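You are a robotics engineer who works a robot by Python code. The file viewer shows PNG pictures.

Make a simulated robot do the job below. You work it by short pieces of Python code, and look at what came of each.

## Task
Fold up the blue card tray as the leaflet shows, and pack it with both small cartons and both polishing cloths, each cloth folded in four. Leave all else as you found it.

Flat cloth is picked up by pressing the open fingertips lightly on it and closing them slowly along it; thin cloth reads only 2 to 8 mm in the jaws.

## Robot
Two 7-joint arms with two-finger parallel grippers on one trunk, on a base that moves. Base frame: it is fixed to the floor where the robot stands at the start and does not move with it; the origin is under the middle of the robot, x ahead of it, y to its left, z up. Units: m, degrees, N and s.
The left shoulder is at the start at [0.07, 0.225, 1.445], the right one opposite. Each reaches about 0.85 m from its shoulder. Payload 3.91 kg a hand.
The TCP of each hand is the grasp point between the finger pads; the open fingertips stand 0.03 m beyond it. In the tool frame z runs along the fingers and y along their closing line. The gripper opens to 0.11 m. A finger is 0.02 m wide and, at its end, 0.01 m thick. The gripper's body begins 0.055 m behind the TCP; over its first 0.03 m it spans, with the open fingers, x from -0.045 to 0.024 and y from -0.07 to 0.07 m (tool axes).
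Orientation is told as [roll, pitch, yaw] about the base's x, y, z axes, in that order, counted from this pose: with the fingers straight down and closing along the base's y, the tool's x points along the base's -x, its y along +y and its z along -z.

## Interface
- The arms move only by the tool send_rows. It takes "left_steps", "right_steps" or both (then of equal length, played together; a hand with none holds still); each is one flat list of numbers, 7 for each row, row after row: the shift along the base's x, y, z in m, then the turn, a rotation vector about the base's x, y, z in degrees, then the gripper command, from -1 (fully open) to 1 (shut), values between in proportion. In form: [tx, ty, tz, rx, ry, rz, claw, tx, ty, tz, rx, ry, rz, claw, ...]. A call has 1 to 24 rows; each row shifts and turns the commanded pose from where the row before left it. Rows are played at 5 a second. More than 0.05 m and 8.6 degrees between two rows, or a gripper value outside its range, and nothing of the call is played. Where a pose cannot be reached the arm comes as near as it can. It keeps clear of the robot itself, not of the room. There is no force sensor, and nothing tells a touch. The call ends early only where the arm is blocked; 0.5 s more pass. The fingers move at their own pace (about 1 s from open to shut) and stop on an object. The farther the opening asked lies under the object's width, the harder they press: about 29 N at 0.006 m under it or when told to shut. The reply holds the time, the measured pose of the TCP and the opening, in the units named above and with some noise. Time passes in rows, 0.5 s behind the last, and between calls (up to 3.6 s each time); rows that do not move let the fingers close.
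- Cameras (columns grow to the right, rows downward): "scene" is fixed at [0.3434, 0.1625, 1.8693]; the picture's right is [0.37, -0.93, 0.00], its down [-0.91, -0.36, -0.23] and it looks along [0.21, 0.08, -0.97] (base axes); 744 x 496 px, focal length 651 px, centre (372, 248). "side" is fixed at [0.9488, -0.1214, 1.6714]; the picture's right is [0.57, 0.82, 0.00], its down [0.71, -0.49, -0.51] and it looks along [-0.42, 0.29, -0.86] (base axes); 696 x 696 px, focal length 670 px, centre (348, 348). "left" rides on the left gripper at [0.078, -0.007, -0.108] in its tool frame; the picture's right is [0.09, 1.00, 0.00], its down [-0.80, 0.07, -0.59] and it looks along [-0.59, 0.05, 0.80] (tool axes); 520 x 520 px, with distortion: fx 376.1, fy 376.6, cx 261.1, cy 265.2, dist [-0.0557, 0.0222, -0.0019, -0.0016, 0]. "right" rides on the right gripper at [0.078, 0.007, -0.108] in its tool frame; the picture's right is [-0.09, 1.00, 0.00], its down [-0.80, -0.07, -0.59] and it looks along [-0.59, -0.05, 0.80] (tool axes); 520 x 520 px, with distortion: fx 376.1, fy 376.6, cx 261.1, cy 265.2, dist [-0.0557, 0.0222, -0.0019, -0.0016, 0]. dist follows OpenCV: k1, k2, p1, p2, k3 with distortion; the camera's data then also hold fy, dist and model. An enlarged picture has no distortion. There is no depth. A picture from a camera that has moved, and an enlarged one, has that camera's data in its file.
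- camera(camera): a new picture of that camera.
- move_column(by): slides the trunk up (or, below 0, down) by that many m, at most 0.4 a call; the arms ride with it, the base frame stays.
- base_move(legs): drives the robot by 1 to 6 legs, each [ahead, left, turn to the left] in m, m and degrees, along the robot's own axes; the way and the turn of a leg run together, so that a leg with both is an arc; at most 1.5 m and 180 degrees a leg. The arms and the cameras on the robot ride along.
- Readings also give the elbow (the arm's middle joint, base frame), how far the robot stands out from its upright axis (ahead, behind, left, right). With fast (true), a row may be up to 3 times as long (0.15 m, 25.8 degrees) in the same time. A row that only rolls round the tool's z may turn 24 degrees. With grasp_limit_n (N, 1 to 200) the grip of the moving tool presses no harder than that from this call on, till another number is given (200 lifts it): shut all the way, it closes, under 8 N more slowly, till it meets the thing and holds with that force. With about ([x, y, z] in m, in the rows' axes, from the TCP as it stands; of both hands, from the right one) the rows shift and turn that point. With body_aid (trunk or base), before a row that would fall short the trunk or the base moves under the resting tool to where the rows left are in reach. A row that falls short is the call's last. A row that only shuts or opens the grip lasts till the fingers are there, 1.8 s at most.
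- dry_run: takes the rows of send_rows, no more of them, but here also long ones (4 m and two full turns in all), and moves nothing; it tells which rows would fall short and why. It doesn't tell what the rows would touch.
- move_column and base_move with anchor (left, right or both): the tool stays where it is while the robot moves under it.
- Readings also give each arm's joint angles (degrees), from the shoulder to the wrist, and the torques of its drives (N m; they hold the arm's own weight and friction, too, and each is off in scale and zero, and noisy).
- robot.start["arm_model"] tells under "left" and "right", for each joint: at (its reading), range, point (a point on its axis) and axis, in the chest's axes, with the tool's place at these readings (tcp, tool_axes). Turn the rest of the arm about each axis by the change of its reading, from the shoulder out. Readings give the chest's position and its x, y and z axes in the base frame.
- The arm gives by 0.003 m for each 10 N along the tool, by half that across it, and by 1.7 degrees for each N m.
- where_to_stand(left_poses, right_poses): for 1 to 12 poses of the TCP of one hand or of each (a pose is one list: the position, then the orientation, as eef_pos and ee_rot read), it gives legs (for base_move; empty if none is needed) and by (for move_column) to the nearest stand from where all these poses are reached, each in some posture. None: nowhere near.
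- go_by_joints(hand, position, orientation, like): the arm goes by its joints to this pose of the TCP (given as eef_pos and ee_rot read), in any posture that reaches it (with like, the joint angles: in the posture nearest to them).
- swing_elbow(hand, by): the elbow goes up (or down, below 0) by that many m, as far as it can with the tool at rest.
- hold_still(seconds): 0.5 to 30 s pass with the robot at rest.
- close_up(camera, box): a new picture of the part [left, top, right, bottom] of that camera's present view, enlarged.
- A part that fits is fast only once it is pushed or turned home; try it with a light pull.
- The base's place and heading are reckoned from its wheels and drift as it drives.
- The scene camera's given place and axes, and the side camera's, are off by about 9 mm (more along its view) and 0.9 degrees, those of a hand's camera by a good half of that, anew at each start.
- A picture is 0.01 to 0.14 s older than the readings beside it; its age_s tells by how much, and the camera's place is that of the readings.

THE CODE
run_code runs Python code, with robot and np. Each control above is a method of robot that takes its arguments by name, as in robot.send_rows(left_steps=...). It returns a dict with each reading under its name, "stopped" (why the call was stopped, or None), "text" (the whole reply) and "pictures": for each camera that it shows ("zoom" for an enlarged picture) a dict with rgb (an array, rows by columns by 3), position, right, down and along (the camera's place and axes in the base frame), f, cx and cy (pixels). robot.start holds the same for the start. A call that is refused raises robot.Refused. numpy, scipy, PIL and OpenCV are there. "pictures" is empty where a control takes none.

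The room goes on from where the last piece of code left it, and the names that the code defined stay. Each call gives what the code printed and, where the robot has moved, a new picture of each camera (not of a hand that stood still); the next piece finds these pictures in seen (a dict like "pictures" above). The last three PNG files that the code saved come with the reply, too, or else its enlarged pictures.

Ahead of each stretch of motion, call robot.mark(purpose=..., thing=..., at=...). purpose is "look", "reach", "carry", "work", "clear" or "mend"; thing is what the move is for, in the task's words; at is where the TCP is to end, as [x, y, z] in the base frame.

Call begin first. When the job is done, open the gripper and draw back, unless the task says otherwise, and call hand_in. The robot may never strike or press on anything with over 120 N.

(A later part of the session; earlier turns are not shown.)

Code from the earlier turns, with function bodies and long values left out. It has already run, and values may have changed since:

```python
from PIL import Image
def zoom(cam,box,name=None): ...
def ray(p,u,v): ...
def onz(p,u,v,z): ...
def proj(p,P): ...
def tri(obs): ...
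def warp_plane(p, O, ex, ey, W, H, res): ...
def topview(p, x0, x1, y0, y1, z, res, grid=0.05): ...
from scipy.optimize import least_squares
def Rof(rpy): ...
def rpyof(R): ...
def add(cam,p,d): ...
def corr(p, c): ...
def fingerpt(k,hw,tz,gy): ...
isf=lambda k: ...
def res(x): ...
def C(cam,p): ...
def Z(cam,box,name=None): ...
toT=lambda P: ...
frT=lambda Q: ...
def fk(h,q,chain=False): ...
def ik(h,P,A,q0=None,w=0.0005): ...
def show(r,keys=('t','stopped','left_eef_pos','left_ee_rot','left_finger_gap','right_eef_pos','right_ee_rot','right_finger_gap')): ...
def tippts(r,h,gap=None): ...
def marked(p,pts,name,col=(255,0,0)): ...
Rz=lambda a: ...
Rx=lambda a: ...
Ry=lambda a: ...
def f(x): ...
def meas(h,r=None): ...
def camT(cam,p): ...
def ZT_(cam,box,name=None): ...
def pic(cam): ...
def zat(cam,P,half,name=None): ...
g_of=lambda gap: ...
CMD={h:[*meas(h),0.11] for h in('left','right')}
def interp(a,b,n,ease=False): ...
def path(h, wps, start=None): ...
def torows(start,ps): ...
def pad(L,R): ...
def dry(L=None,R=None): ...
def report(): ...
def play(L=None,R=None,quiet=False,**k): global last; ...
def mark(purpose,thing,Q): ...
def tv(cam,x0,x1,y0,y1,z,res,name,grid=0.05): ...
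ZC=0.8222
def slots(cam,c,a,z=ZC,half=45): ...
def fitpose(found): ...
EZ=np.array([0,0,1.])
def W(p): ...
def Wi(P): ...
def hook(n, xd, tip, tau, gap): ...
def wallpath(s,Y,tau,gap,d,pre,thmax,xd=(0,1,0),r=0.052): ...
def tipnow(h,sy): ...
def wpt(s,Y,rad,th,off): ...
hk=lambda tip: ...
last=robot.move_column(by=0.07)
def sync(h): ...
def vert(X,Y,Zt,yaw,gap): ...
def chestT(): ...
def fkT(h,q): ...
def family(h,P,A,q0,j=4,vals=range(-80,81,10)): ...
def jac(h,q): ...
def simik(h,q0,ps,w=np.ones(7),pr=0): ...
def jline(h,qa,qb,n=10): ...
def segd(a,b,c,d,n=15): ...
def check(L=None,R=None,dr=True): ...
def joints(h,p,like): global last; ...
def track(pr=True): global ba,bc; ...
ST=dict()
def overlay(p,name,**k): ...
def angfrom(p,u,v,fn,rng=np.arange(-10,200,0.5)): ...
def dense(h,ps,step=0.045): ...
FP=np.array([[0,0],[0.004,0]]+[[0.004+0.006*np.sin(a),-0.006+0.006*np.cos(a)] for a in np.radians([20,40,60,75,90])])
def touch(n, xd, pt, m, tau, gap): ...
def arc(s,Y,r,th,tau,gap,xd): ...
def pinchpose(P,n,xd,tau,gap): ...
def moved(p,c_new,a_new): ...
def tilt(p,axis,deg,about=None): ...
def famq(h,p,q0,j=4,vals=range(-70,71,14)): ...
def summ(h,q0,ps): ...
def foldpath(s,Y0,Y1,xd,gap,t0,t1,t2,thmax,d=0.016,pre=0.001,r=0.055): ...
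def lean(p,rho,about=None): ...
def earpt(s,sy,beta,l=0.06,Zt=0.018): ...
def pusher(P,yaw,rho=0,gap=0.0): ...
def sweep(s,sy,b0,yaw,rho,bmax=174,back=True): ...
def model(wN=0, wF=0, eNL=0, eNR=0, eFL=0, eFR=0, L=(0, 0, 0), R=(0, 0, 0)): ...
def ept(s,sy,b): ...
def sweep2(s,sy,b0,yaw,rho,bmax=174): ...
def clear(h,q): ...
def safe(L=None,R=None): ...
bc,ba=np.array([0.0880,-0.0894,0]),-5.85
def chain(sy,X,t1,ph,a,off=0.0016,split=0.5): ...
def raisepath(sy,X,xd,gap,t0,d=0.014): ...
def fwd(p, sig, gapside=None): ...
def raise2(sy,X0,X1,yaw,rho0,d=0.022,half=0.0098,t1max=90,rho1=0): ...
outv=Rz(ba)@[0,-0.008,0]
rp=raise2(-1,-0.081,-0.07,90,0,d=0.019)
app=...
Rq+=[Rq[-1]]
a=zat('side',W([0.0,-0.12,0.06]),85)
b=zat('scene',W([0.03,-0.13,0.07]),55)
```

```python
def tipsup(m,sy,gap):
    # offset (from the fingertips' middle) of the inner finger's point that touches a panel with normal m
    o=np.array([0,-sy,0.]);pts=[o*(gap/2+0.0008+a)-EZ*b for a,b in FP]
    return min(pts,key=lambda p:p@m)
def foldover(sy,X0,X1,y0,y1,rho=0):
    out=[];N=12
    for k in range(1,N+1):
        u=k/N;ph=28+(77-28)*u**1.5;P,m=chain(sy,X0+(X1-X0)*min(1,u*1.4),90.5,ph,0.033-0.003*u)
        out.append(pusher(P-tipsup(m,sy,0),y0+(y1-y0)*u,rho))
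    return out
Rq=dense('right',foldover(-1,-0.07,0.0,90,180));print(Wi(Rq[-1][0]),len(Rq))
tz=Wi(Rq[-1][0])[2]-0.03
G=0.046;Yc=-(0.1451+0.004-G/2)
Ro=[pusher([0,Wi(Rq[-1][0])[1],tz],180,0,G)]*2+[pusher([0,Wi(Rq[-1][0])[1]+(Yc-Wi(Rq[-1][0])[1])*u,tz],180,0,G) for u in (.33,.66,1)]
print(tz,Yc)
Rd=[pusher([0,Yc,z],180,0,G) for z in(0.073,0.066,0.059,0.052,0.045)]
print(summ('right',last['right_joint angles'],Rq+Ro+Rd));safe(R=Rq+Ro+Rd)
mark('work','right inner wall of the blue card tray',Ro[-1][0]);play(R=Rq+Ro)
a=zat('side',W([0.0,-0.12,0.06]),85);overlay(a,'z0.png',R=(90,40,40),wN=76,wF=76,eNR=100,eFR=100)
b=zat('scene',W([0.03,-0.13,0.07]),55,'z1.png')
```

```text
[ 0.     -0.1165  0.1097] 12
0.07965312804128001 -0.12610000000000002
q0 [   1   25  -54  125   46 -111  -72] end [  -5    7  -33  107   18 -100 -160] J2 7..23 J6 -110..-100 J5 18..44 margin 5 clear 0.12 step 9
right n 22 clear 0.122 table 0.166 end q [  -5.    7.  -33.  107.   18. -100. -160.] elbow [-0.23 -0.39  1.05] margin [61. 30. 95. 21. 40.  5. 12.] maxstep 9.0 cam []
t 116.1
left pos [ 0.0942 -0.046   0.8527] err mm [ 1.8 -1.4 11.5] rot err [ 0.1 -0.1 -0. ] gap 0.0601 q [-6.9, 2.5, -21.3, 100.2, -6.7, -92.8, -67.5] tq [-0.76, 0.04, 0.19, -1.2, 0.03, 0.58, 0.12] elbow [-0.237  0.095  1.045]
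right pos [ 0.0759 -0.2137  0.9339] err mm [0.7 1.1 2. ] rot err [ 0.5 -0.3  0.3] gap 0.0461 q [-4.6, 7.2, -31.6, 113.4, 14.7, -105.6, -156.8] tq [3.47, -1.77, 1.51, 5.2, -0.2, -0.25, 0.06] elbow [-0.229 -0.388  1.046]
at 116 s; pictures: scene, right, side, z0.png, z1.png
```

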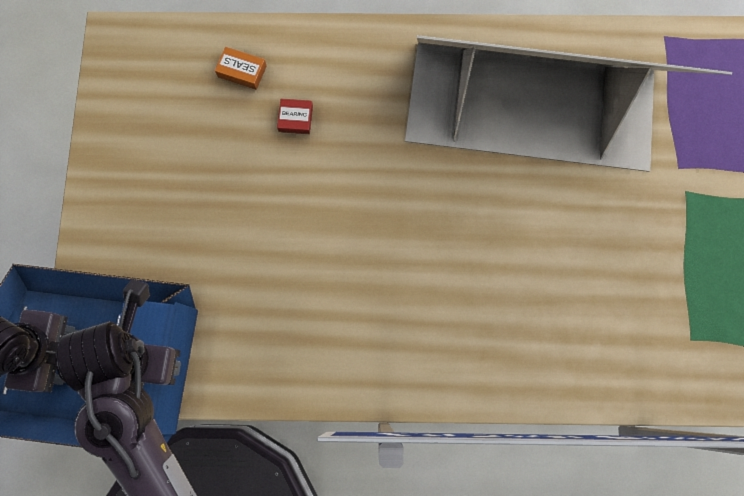

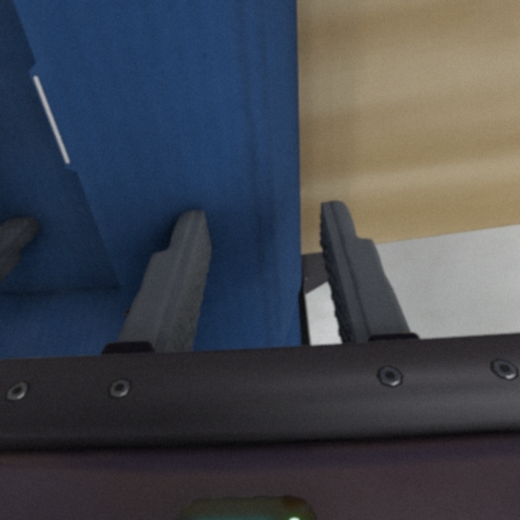

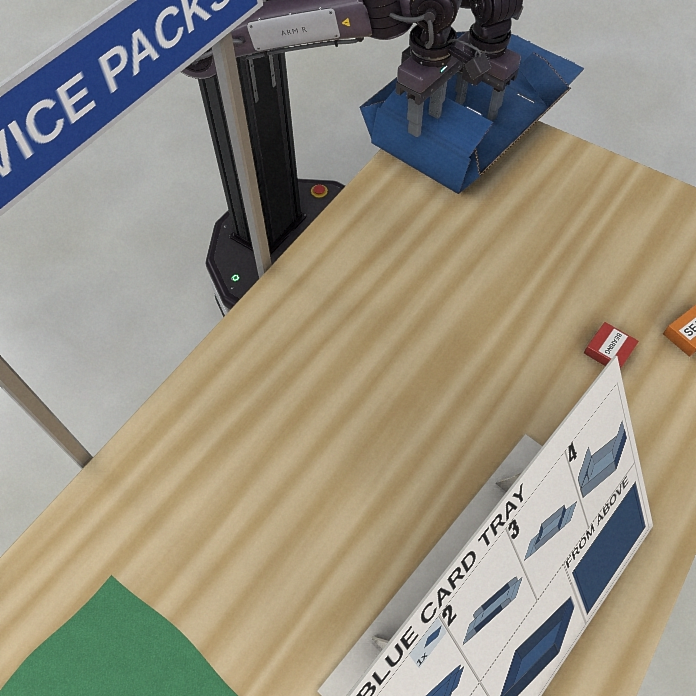

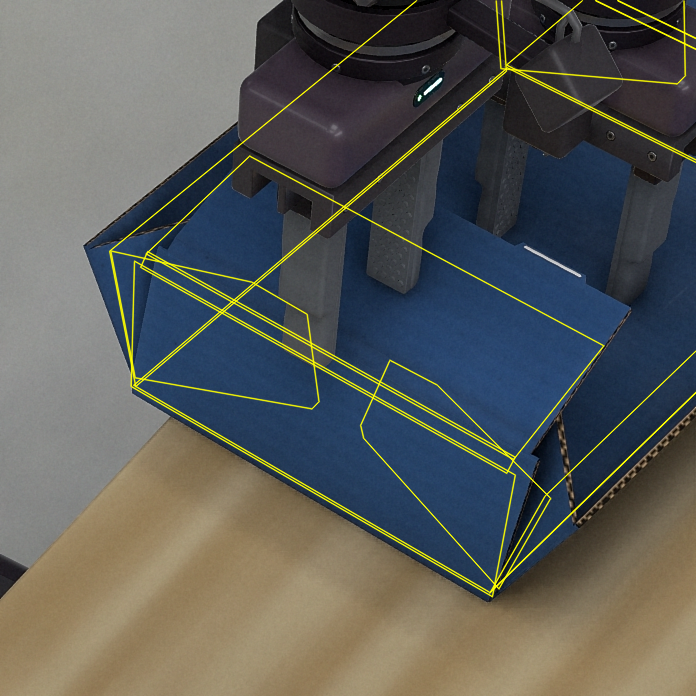

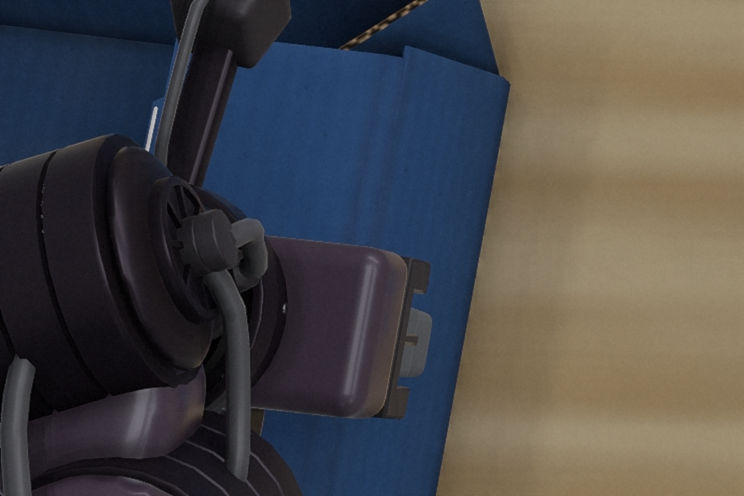

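```python
def fitang(obs_,keys,x0,base=None):
    base={**ST,**(base or {})}
    def st(x):
        k=dict(base)
        for kk,v in zip(keys,x):
            if kk[0] in 'LR' and len(kk)==2:
                t=list(k.get(kk[0],(0,0,0)))
                if kk[1]=='p': t[1]=t[2]=v/2
                else: t[int(kk[1])]=v
                k[kk[0]]=tuple(t)
            else: k[kk]=v
        return k
    def f(x):
        m=model(**st(x));return np.concatenate([proj(p,W(m[n][i]))[0]-[u,v] for p,n,i,u,v in obs_])
    s=least_squares(f,x0);print(dict(zip(keys,s.x.round(1))),s.fun.round(0));return st(s.x)
k=fitang([(a,'wN',2,84,245),(a,'wF',2,577,523),(a,'R0',1,537,456),(a,'R2',1,630,310),(b,'R0',1,407,47)],['wN','wF','R0','Rp'],[62,62,100,65])
overlay(a,'z0.png',**{**k,'eFR':128,'eNR':128});overlay(b,'z1.png',**{**k,'eFR':128,'eNR':128})
c=zat('side',W([0.0,0.14,0.06]),60);overlay(c,'z2.png',**k)
```

```text
{'wN': np.float64(63.1), 'wF': np.float64(61.8), 'R0': np.float64(103.5), 'Rp': np.float64(56.5)} [-0.  1. -2.  2.  0.  1. -3.  0. -2.  3.]
at 116 s; pictures: z0.png, z1.png, z2.png
```

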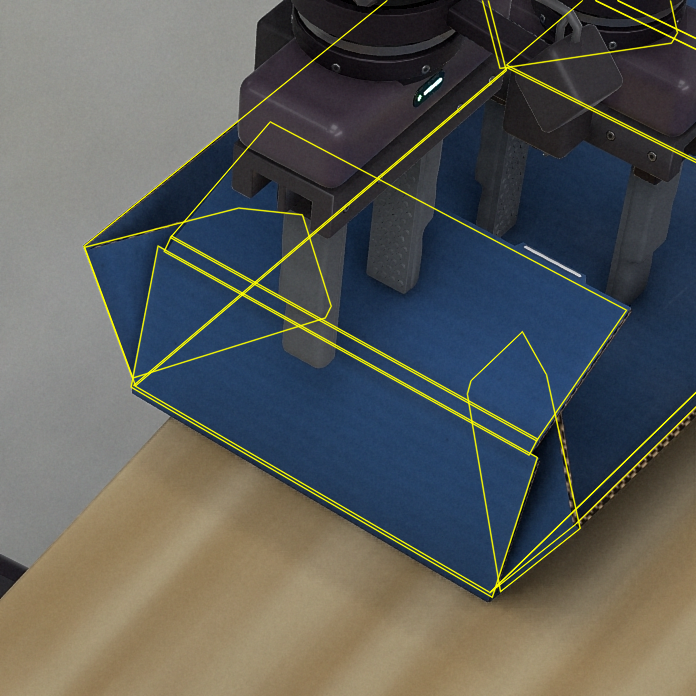

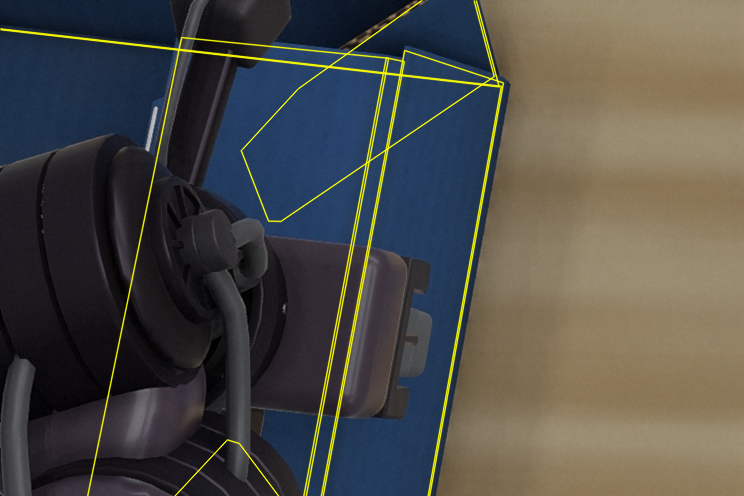

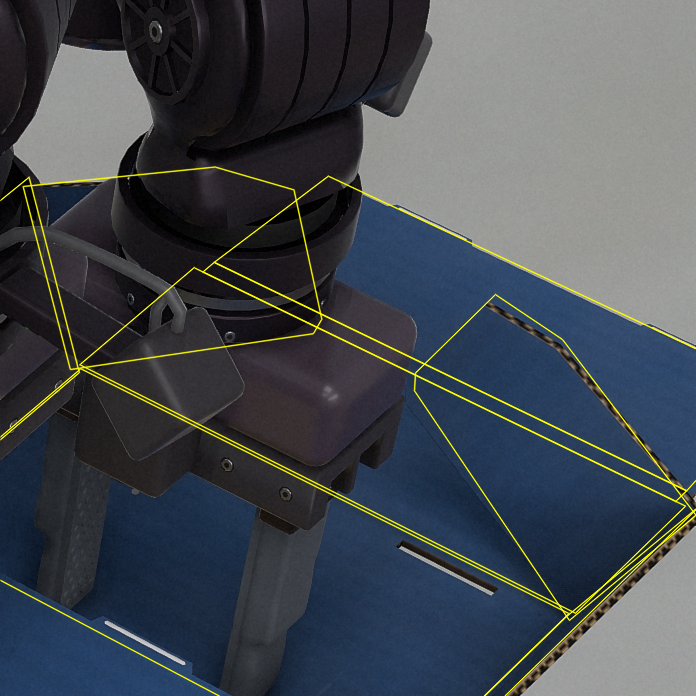

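```python
ST.update(wN=63,wF=62,eFL=84)
Rq=[pusher([0,Yc-0.019*u,tz],180,0,G) for u in(.25,.5,.75,1)]
mark('mend','right end wall of the blue card tray',Rq[-1][0]);safe(R=Rq);play(R=Rq)
a=zat('side',W([0.0,-0.12,0.06]),85);overlay(a,'z0.png',R=(88,38,38),eNR=105,eFR=105)
Lq=dense('left',[[CMD['left'][0]+[0,0,0.013],CMD['left'][1],0.06],pusher([0,0.06,0.04],-90,0,0.07),pusher([0,0.09,0.085],-90,0,0.09),pusher([0,0.115,0.097],-90,0,0.11),pusher([0,0.15,0.097],-90,0,0.11),pusher([0,0.15,0.092],-90,0,0.11)],0.025)
safe(L=Lq);mark('reach','left ears of the blue card tray',Lq[-1][0]);play(L=Lq)
a=zat('side',W([0.0,0,0.05]),130);overlay(a,'z1.png',R=(88,38,38),eNR=105,eFR=105)
overlay(pic('left'),'z2.png',R=(88,38,38),eNR=105,eFR=105)
```

```text
right n 4 clear 0.161 table 0.166 end q [  -6.    8.  -29.  114.   15. -106. -159.] elbow [-0.24 -0.39  1.05] margin [ 60.  30. 116.  30.  69.   9.  13.] maxstep 1.0 cam []
t 117.3
left pos [ 0.0942 -0.046   0.8527] err mm [ 1.8 -1.4 11.5] rot err [ 0.1 -0.1 -0. ] gap 0.0601 q [-6.9, 2.5, -21.3, 100.0, -6.7, -92.7, -67.4] tq [-1.1, 0.51, -0.21, -0.88, 0.03, 0.7, 0.12] elbow [-0.237  0.095  1.045]
right pos [ 0.0738 -0.2328  0.9345] err mm [0.6 0.9 2.6] rot err [ 0.7 -0.4  0.3] gap 0.0461 q [-8.1, 5.6, -25.7, 115.3, 7.7, -105.2, -155.9] tq [2.71, -0.4, 1.08, 4.63, -0.25, -0.25, 0.17] elbow [-0.247 -0.381  1.047]
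left n 11 clear 0.413 table 0.160 end q [  -8.   -3.   -1.  115.   -9. -107.  -86.] elbow [-0.25  0.07  1.05] margin [ 58.  20. 127.  28.  75.   7.  86.] maxstep 3.0 cam []
t 120.3
left pos [0.1011 0.0591 0.9443] err mm [-2.2 -0.7  0.1] rot err [0.2 0.1 0. ] gap 0.11 q [-9.4, -2.6, -1.5, 116.7, -10.0, -107.6, -85.0] tq [6.21, -0.2, -0.39, 7.48, -0.01, -0.02, 0.07] elbow [-0.249  0.075  1.047]
right pos [ 0.0752 -0.2329  0.9333] err mm [2.  0.9 1.4] rot err [ 0.5 -0.2  0.2] gap 0.0459 q [-8.1, 6.0, -26.0, 115.5, 7.7, -105.2, -155.5] tq [3.08, -1.66, 0.67, 5.02, -0.2, -0.31, 0.1] elbow [-0.246 -0.383  1.047]
at 120 s; pictures: scene, right, left, side, z0.png, z1.png, z2.png
```

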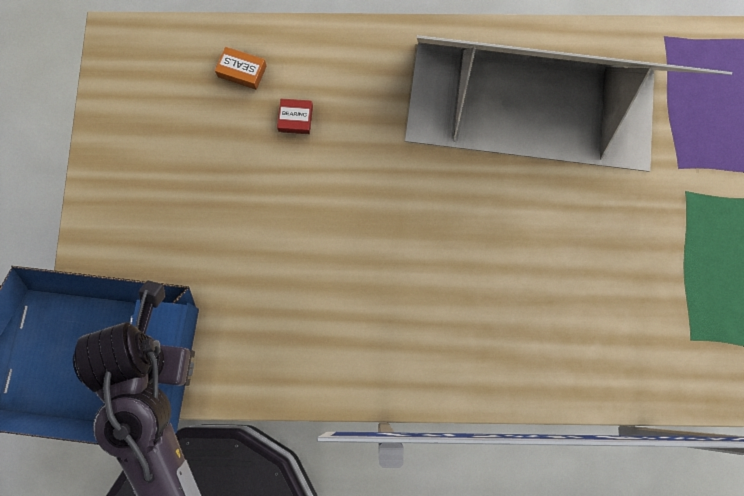

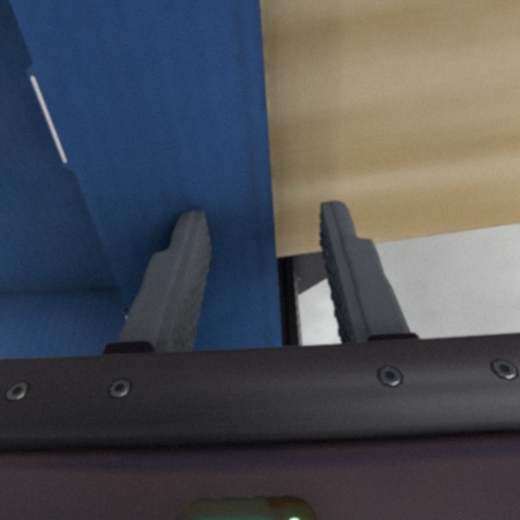

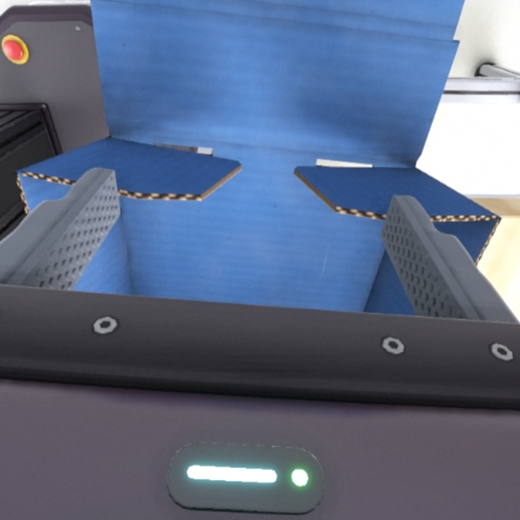

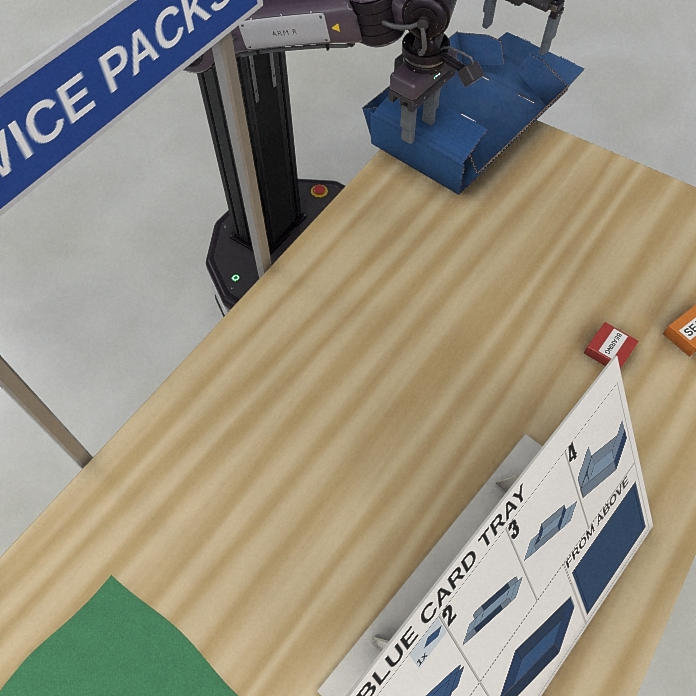

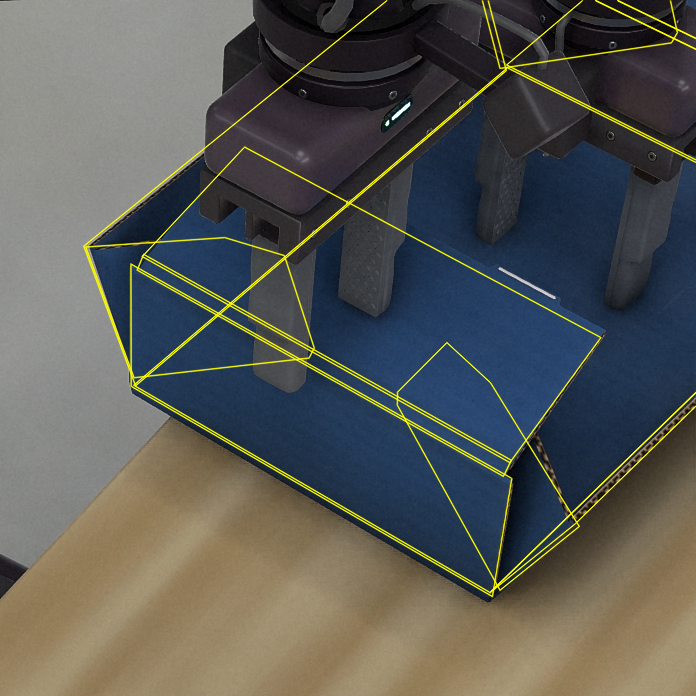

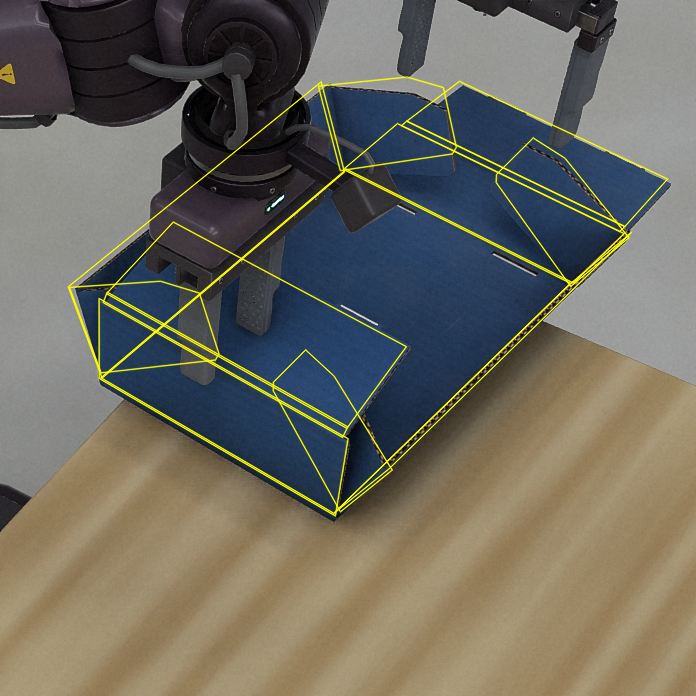

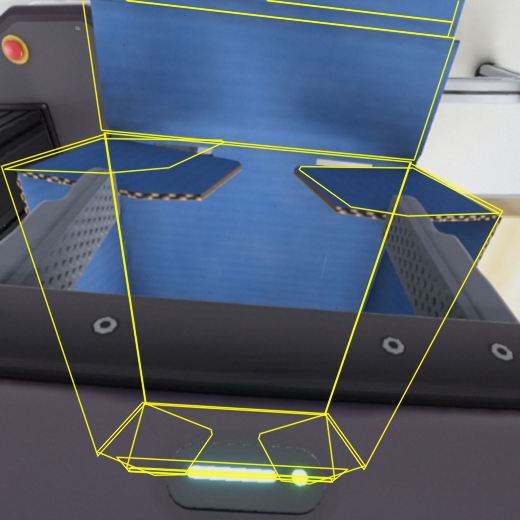

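```python
track()
pl=pic('left')
k=fitang([(pl,'eNL',5,18,174),(pl,'eNL',3,202,199),(pl,'eNL',2,241,166),(pl,'eFL',5,500,218),(pl,'eFL',3,335,211),(pl,'eFL',2,295,172)],['wN','wF','eNL','eFL'],[66,64,88,84])
m=model(**k)
for e in('eNL','eFL'): print(e,m[e][3:].round(4))
for sy in(1,-1): print(tipnow('left',sy))
a=zat('side',W([0.0,0.14,0.06]),60);overlay(a,'z0.png',**k)
overlay(ZT_('left',(0,60,520,320)),'z1.png',**k)
```

```text
track: too few 2
{'wN': np.float64(71.2), 'wF': np.float64(65.0), 'eNL': np.float64(88.3), 'eFL': np.float64(86.3)} [-0. -0.  1. -1. -3.  1. -5. -4.  3. -1. -2.  1.]
eNL [[-0.0259  0.1412  0.0747]
 [-0.0528  0.1405  0.0774]
 [-0.1186  0.1385  0.0599]]
eFL [[0.0346 0.1444 0.0819]
 [0.0616 0.1429 0.0818]
 [0.1251 0.1385 0.0573]]
[0.0537 0.1492 0.092 ]
[-0.0579  0.1492  0.0922]
at 120 s; pictures: z0.png, z1.png
```

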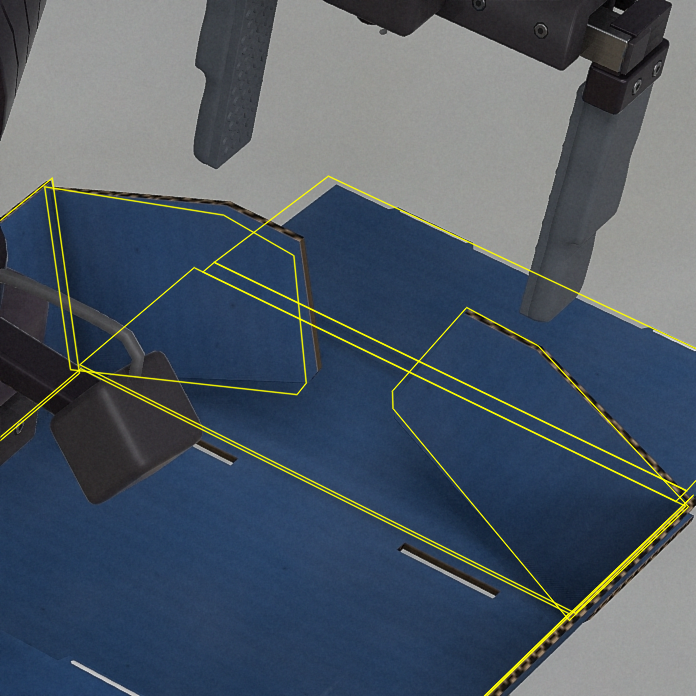

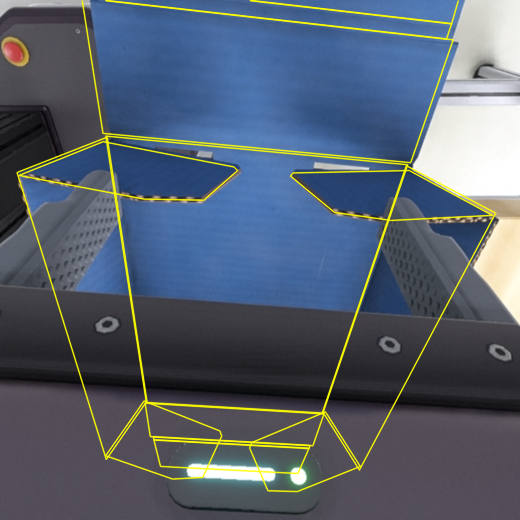

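```python
def fitall(obs_,keys,x0,apply=True):
    global bc,ba
    b0,a0_=bc.copy(),ba
    def st(x):
        k=dict(ST)
        for kk,v in zip(keys,x[3:]):
            if kk[0] in 'LR' and len(kk)==2:
                t=list(k.get(kk[0],(0,0,0)))
                if kk[1]=='p': t[1]=t[2]=v/2
                else: t[int(kk[1])]=v
                k[kk[0]]=tuple(t)
            else: k[kk]=v
        return k
    def f(x):
        m=model(**st(x));c=b0+[x[0]/1000,x[1]/1000,ZC];R_=Rz(a0_+x[2])
        return np.concatenate([(proj(p,c+R_@(m[n][i] if isinstance(n,str) else np.array(n)))[0]-[u,v])*np.linalg.norm(p['position']-c)/p['f']*1000 for p,n,i,u,v in obs_])
    s=least_squares(f,[0,0,0]+list(x0),loss='soft_l1');print('shift',s.x[:3].round(1),{k:float(v) for k,v in zip(keys,s.x[3:].round(1))},s.fun.round(0))
    if apply: bc=b0+[s.x[0]/1000,s.x[1]/1000,0];ba=a0_+s.x[2];ST.update(st(s.x))
for nm,(u1,v1,u2,v2) in dict(NL=(302,238,202,199),FL=(468,310,335,211)).items():
    X,e=tri([(a,u1,v1),(pl,u2,v2)]);print(nm,Wi(X),e)
a2=zat('side',W([0.0,-0.12,0.06]),85)
fitall([(a,'eNL',3,302,240),(a,'eNL',4,228,205),(a,'eFL',3,467,311),(a,'eFL',4,540,349),(a,(0.033,0.1347,0),0,398,549),(a,(0.0697,0.1347,0),0,490,598),(pl,'eNL',3,202,201),(pl,'eFL',3,335,213),(pl,'eNL',5,18,175),(pl,'eFL',5,500,219)],['wN','wF','eNL','eFL'],[68,64,85,85])
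m=model(**ST)
for e in('eNL','eFL'): print(e,m[e][3:].round(4))
for sy in(1,-1): print(tipnow('left',sy))
overlay(a2,'z0.png',R=(88,38,38),eNR=108,eFR=108)
```

```text
NL [-0.0256  0.1433  0.08  ] [0.0002 0.0002]
FL [0.0344 0.1441 0.0813] [0.0009 0.0009]
shift [ 2.9 -1.8 -0.3] {'wN': 68.1, 'wF': 66.5, 'eNL': 86.9, 'eFL': 86.4} [-2.  1. -1.  1. -0.  2. -1.  2. -0. -0.  1. -0. -1. -1.  4. -0.  2. -0. -2. -1.]
eNL [[-0.0301  0.1435  0.0784]
 [-0.0571  0.1422  0.0797]
 [-0.1219  0.1385  0.0587]]
eFL [[0.0324 0.1442 0.0802]
 [0.0594 0.1427 0.0808]
 [0.1235 0.1385 0.0581]]
[0.0499 0.1509 0.092 ]
[-0.0617  0.1504  0.0922]
at 120 s; pictures: z0.png
```

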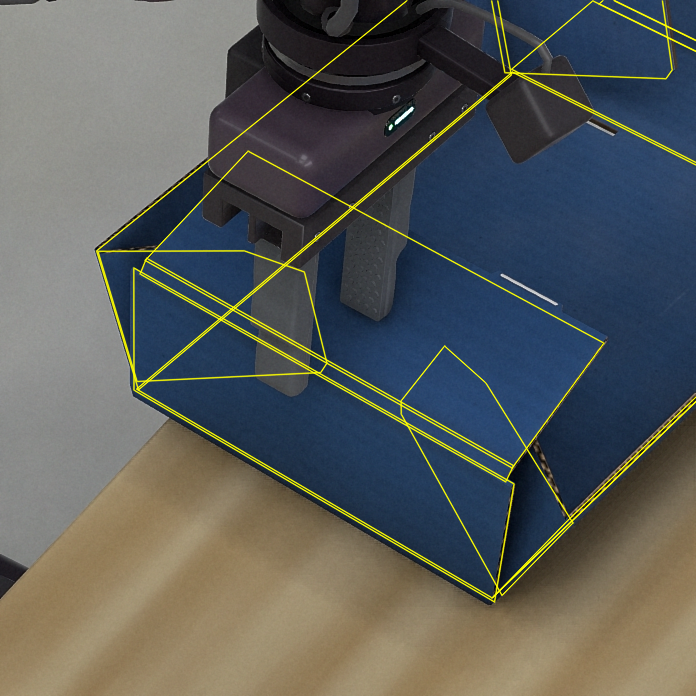

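```python
Lq=[pusher([0.003,0.1448,z],-90,0,g) for z,g in((0.088,.11),(0.083,.11),(0.080,.104),(0.0775,.098),(0.075,.092),(0.0725,.086),(0.070,.080),(0.0675,.075),(0.065,.070),(0.0625,.065),(0.060,.060),(0.0585,.056))]
safe(L=Lq);mark('work','long walls of the blue card tray',Lq[-1][0]);play(L=Lq)
ST.update(wN=88,wF=88,eNR=92,eFR=92,R=(88,38,38))
a=zat('side',W([0.0,0,0.05]),130);overlay(a,'z0.png')
b=zat('scene',W([0.0,-0.13,0.05]),70,'z1.png')
```

```text
left n 12 clear 0.483 table 0.166 end q [  -9.   -2.   -2.  110.  -10. -102.  -84.] elbow [-0.25  0.08  1.05] margin [ 57.  20. 145.  30.  74.   8.  87.] maxstep 3.0 cam []
t 124.5
left pos [0.1074 0.0524 0.9195] err mm [-1.9 -0.1  8.8] rot err [-0.1 -0.5  0.2] gap 0.0575 q [-9.2, -2.0, -2.3, 112.3, -10.2, -102.9, -83.8] tq [1.1, -0.65, -0.87, 0.63, 0.02, 0.15, -0.01] elbow [-0.248  0.078  1.046]
right pos [ 0.0743 -0.2336  0.9325] err mm [1.1 0.1 0.6] rot err [ 0.4 -0.2  0.2] gap 0.0459 q [-8.0, 5.9, -26.0, 115.1, 7.7, -105.1, -155.5] tq [3.72, -1.91, 0.64, 5.74, -0.23, -0.25, 0.07] elbow [-0.246 -0.383  1.047]
at 125 s; pictures: scene, left, side, z0.png, z1.png
```

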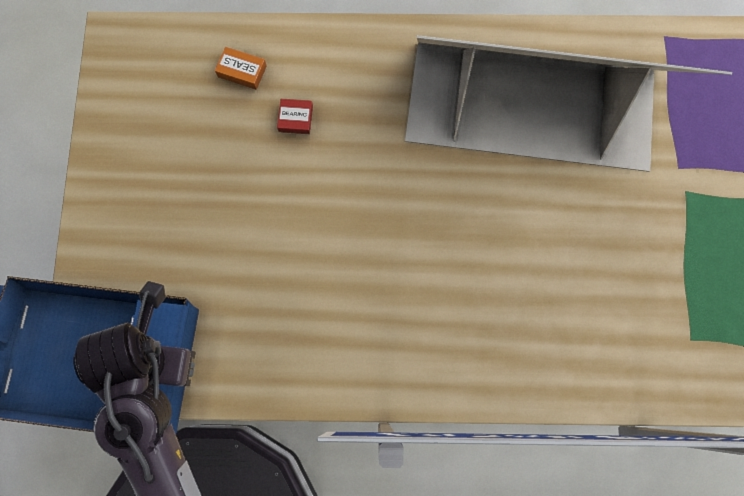

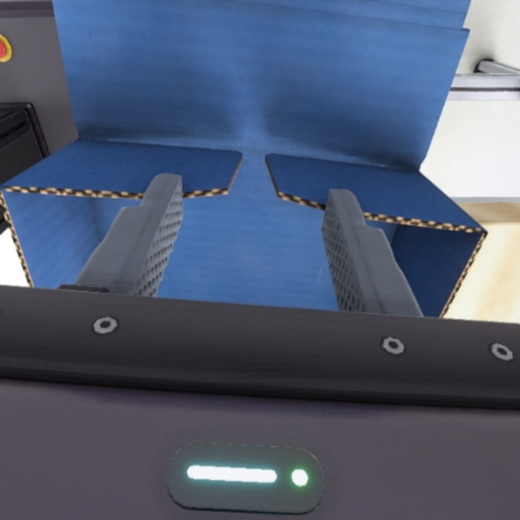

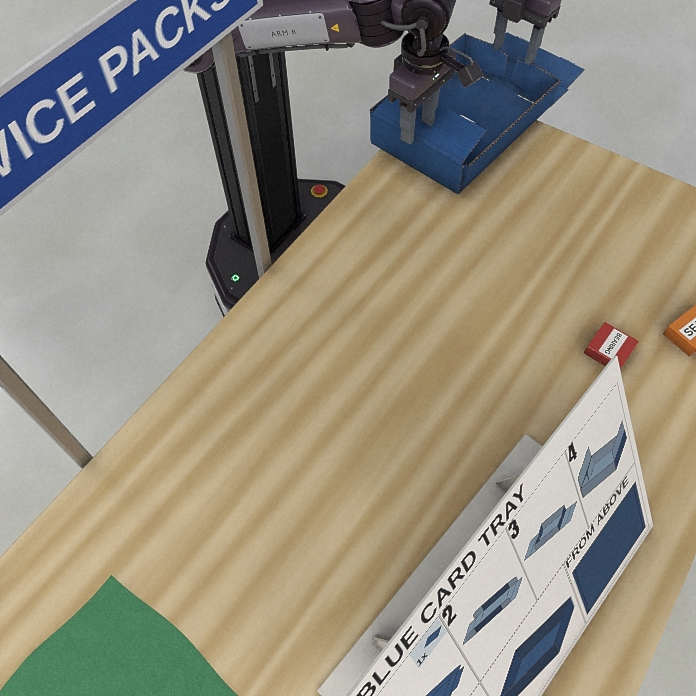

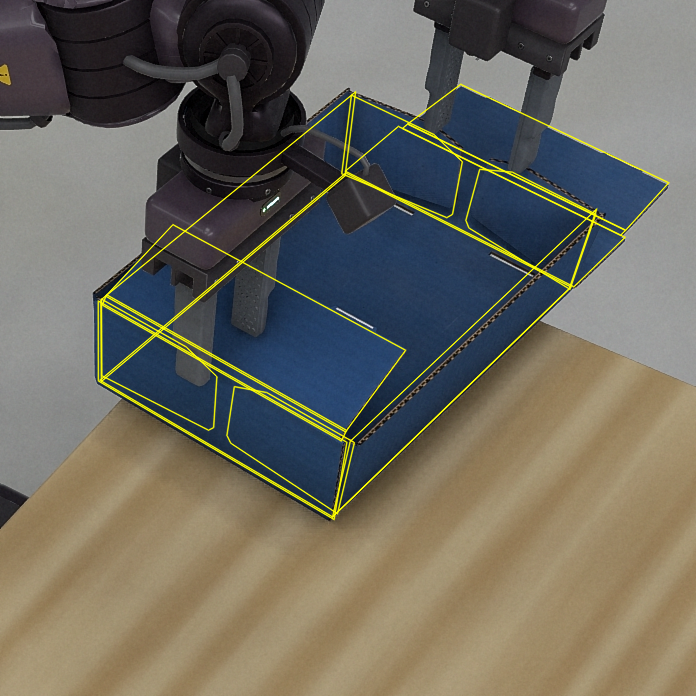

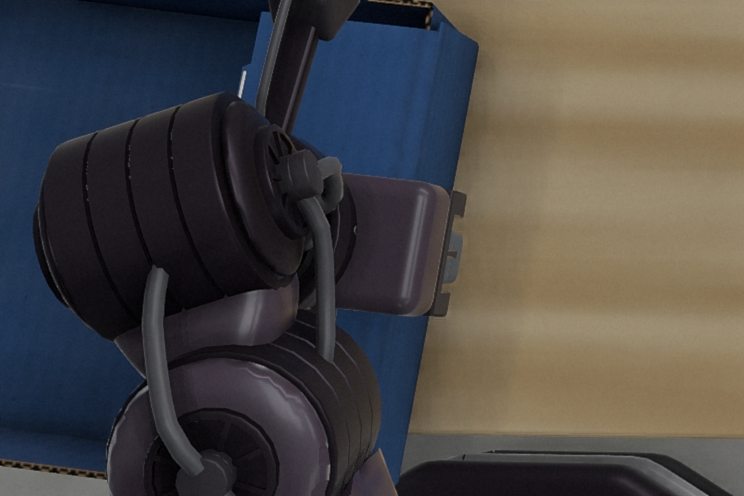

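```python
a=zat('side',W([0.095,-0.135,0.04]),34,'z0.png')
b=zat('scene',W([0.095,-0.135,0.05]),30,'z1.png')
c=zat('side',W([-0.095,-0.135,0.04]),34,'z2.png')
```

```text
at 125 s; pictures: z0.png, z1.png, z2.png
```

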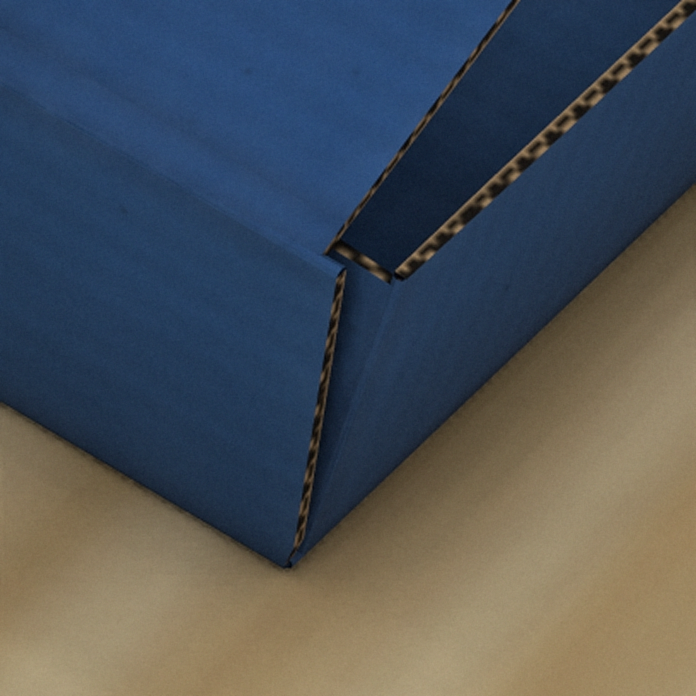

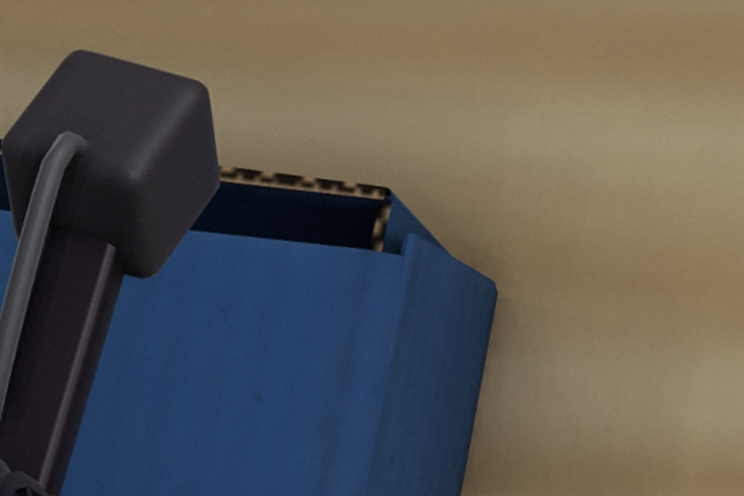

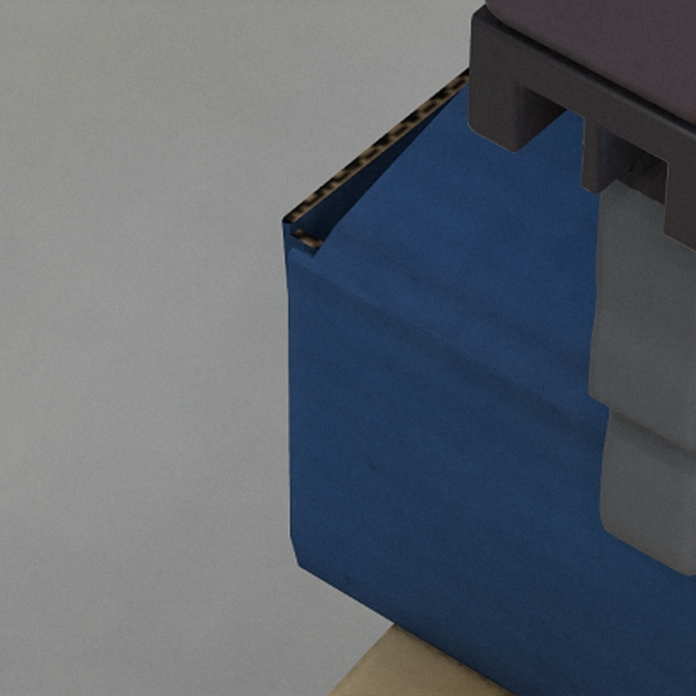

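```python
Lq=[pusher([0.003,0.1448,z],-90,0,g) for z,g in((0.0595,.051),(0.0605,.047),(0.061,.047))]
y0=Wi(CMD['right'][0])[1];x0=Wi(CMD['right'][0])[0];print(x0,y0)
Yc=-(0.1451+0.003-G/2)
Rq=[pusher([x0*(1-u),y0+(Yc-y0)*u,z],180,0,G) for u,z in((0.05,0.0795),(.25,0.079),(.5,0.078),(.75,0.076),(1,0.072),(1,0.066),(1,0.06),(1,0.053),(1,0.046))]
safe(Lq,Rq);mark('work','right inner wall of the blue card tray',Rq[-1][0]);play(Lq,Rq)
a=zat('side',W([0.0,0,0.05]),130);overlay(a,'z0.png',R=(90,62,62),wN=86,wF=86)
overlay(pic('right'),'z1.png',R=(90,62,62),wN=86,wF=86)
```

```text
-0.0024503145783711347 -0.14362388839844673
left n 9 clear 0.489 table 0.166 end q [  -8.   -2.   -2.  110.  -10. -102.  -84.] elbow [-0.25  0.08  1.05] margin [ 58.  21. 145.  34.  74.  13.  88.] maxstep 2.0 cam []
right n 9 clear 0.168 table 0.165 end q [  -6.    5.  -29.  108.    8. -100. -153.] elbow [-0.24 -0.38  1.05] margin [ 59.  28. 118.  30.  76.  10.  17.] maxstep 1.0 cam []
t 126.8
left pos [0.1069 0.0518 0.9144] err mm [-2.4 -0.6  1.2] rot err [ 0.1 -0.   0.1] gap 0.0465 q [-9.3, -1.7, -2.7, 111.8, -10.2, -102.7, -83.4] tq [5.23, -0.84, -0.03, 6.22, 0.0, -0.09, -0.02] elbow [-0.248  0.079  1.046]
right pos [ 0.0792 -0.2148  0.9006] err mm [1.6 0.8 2.4] rot err [ 0.5 -0.2  0.1] gap 0.0458 q [-7.2, 4.9, -28.0, 109.1, 7.1, -100.0, -152.8] tq [2.89, -2.4, 0.51, 4.86, -0.21, -0.03, 0.1] elbow [-0.242 -0.378  1.046]
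at 127 s; pictures: scene, right, left, side, z0.png, z1.png
```

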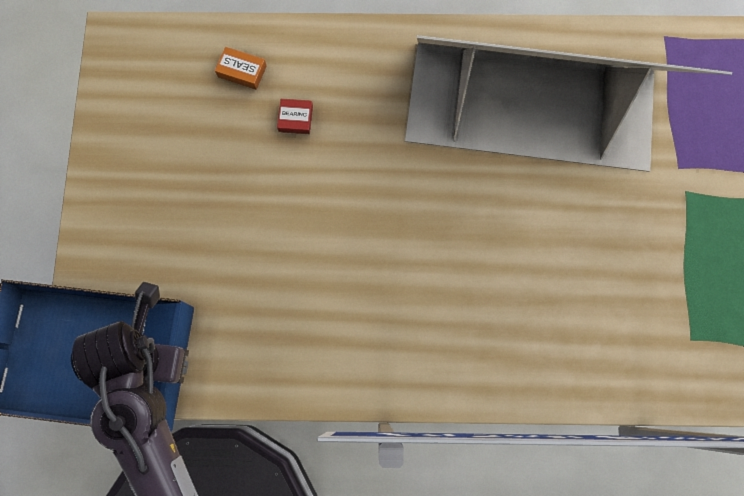

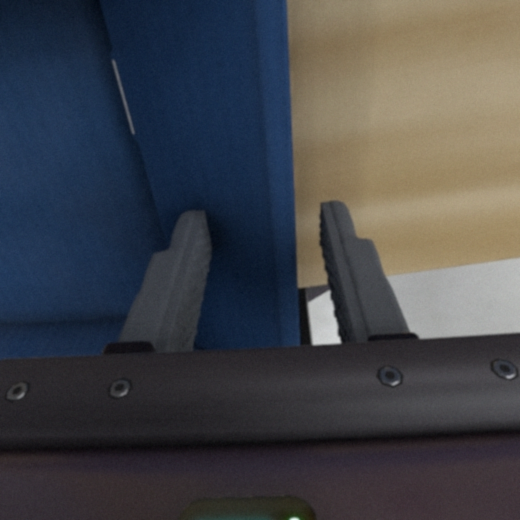

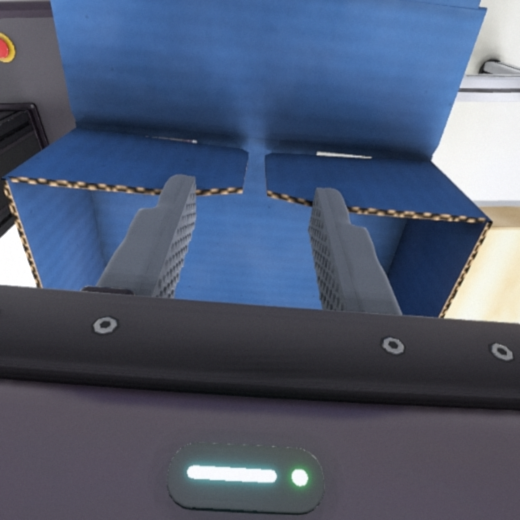

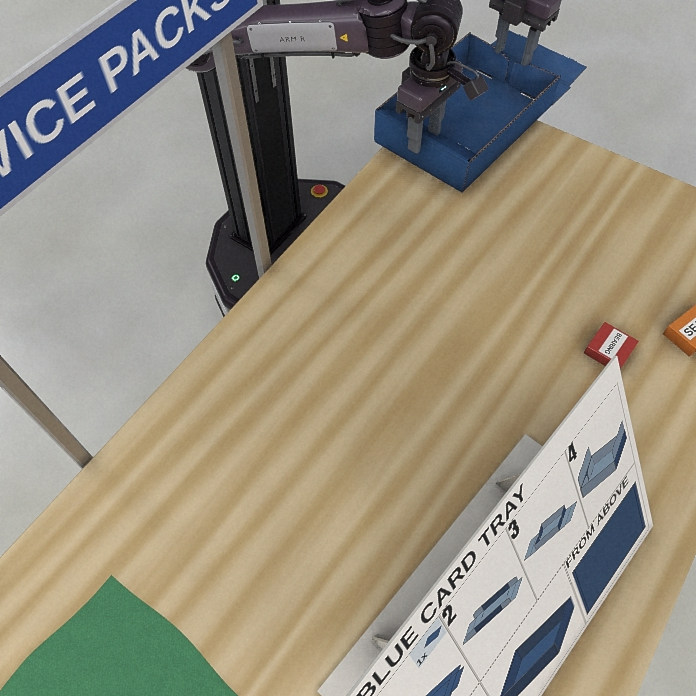

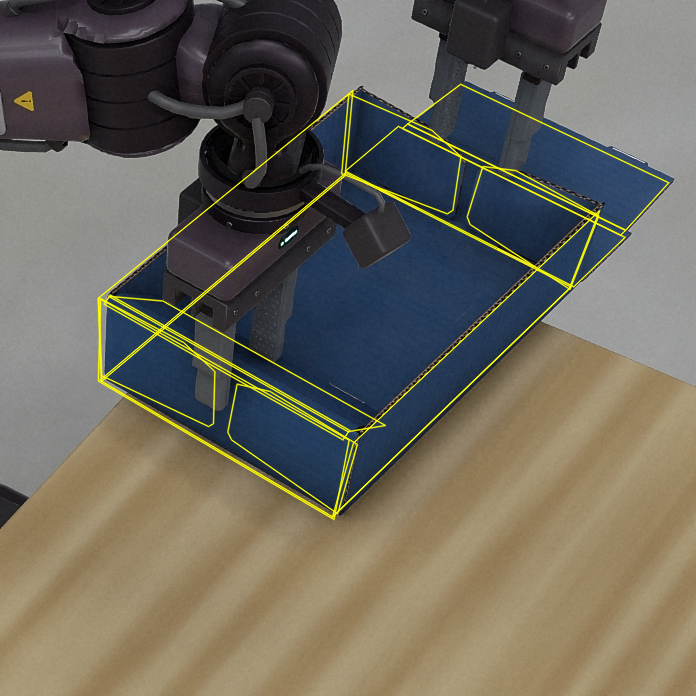

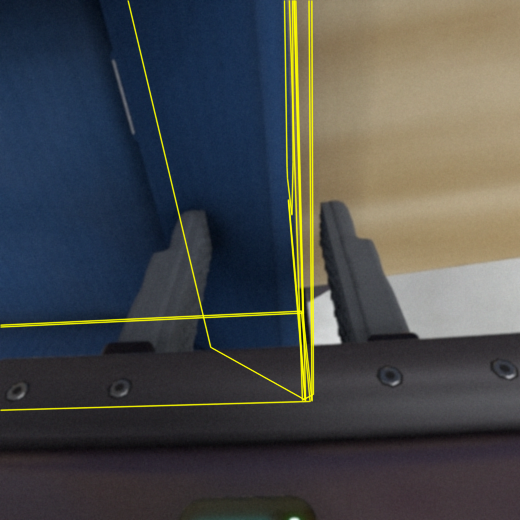

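```python
a=zat('side',W([0.095,-0.135,0.03]),34);b=zat('scene',W([0.095,-0.135,0.03]),30)
fs=slots('side',bc+[0,0.007,0],ba)+slots('scene',bc+[0,0.007,0],ba)
print([(m,Wi(q)-m) for m,q in fs])
if len({tuple(m) for m,_ in fs})>=2: print(fitpose(fs))
d=np.mean([Wi(q)-m for m,q in fs],0);d[2]=0;bc=bc+Rz(ba)@d
ST.update(wN=88,wF=88,R=(90,61,61));overlay(a,'z0.png');overlay(b,'z1.png');overlay(pic('right'),'z2.png')
print(Wi(CMD['right'][0]),Wi(meas('right')[0]))
```

```text
[(array([-0.0515,  0.137 ,  0.    ]), array([0.0011, 0.0071, 0.    ])), (array([0.0515, 0.137 , 0.    ]), array([0.0014, 0.0078, 0.    ]))]
(array([ 0.0939, -0.084 ,  0.    ]), np.float64(-5.685785646043012), np.float64(0.0001884778160841788), 2)
[-0.0012 -0.1325  0.076 ] [ 0.0003 -0.1316  0.0784]
at 127 s; pictures: z0.png, z1.png, z2.png
```

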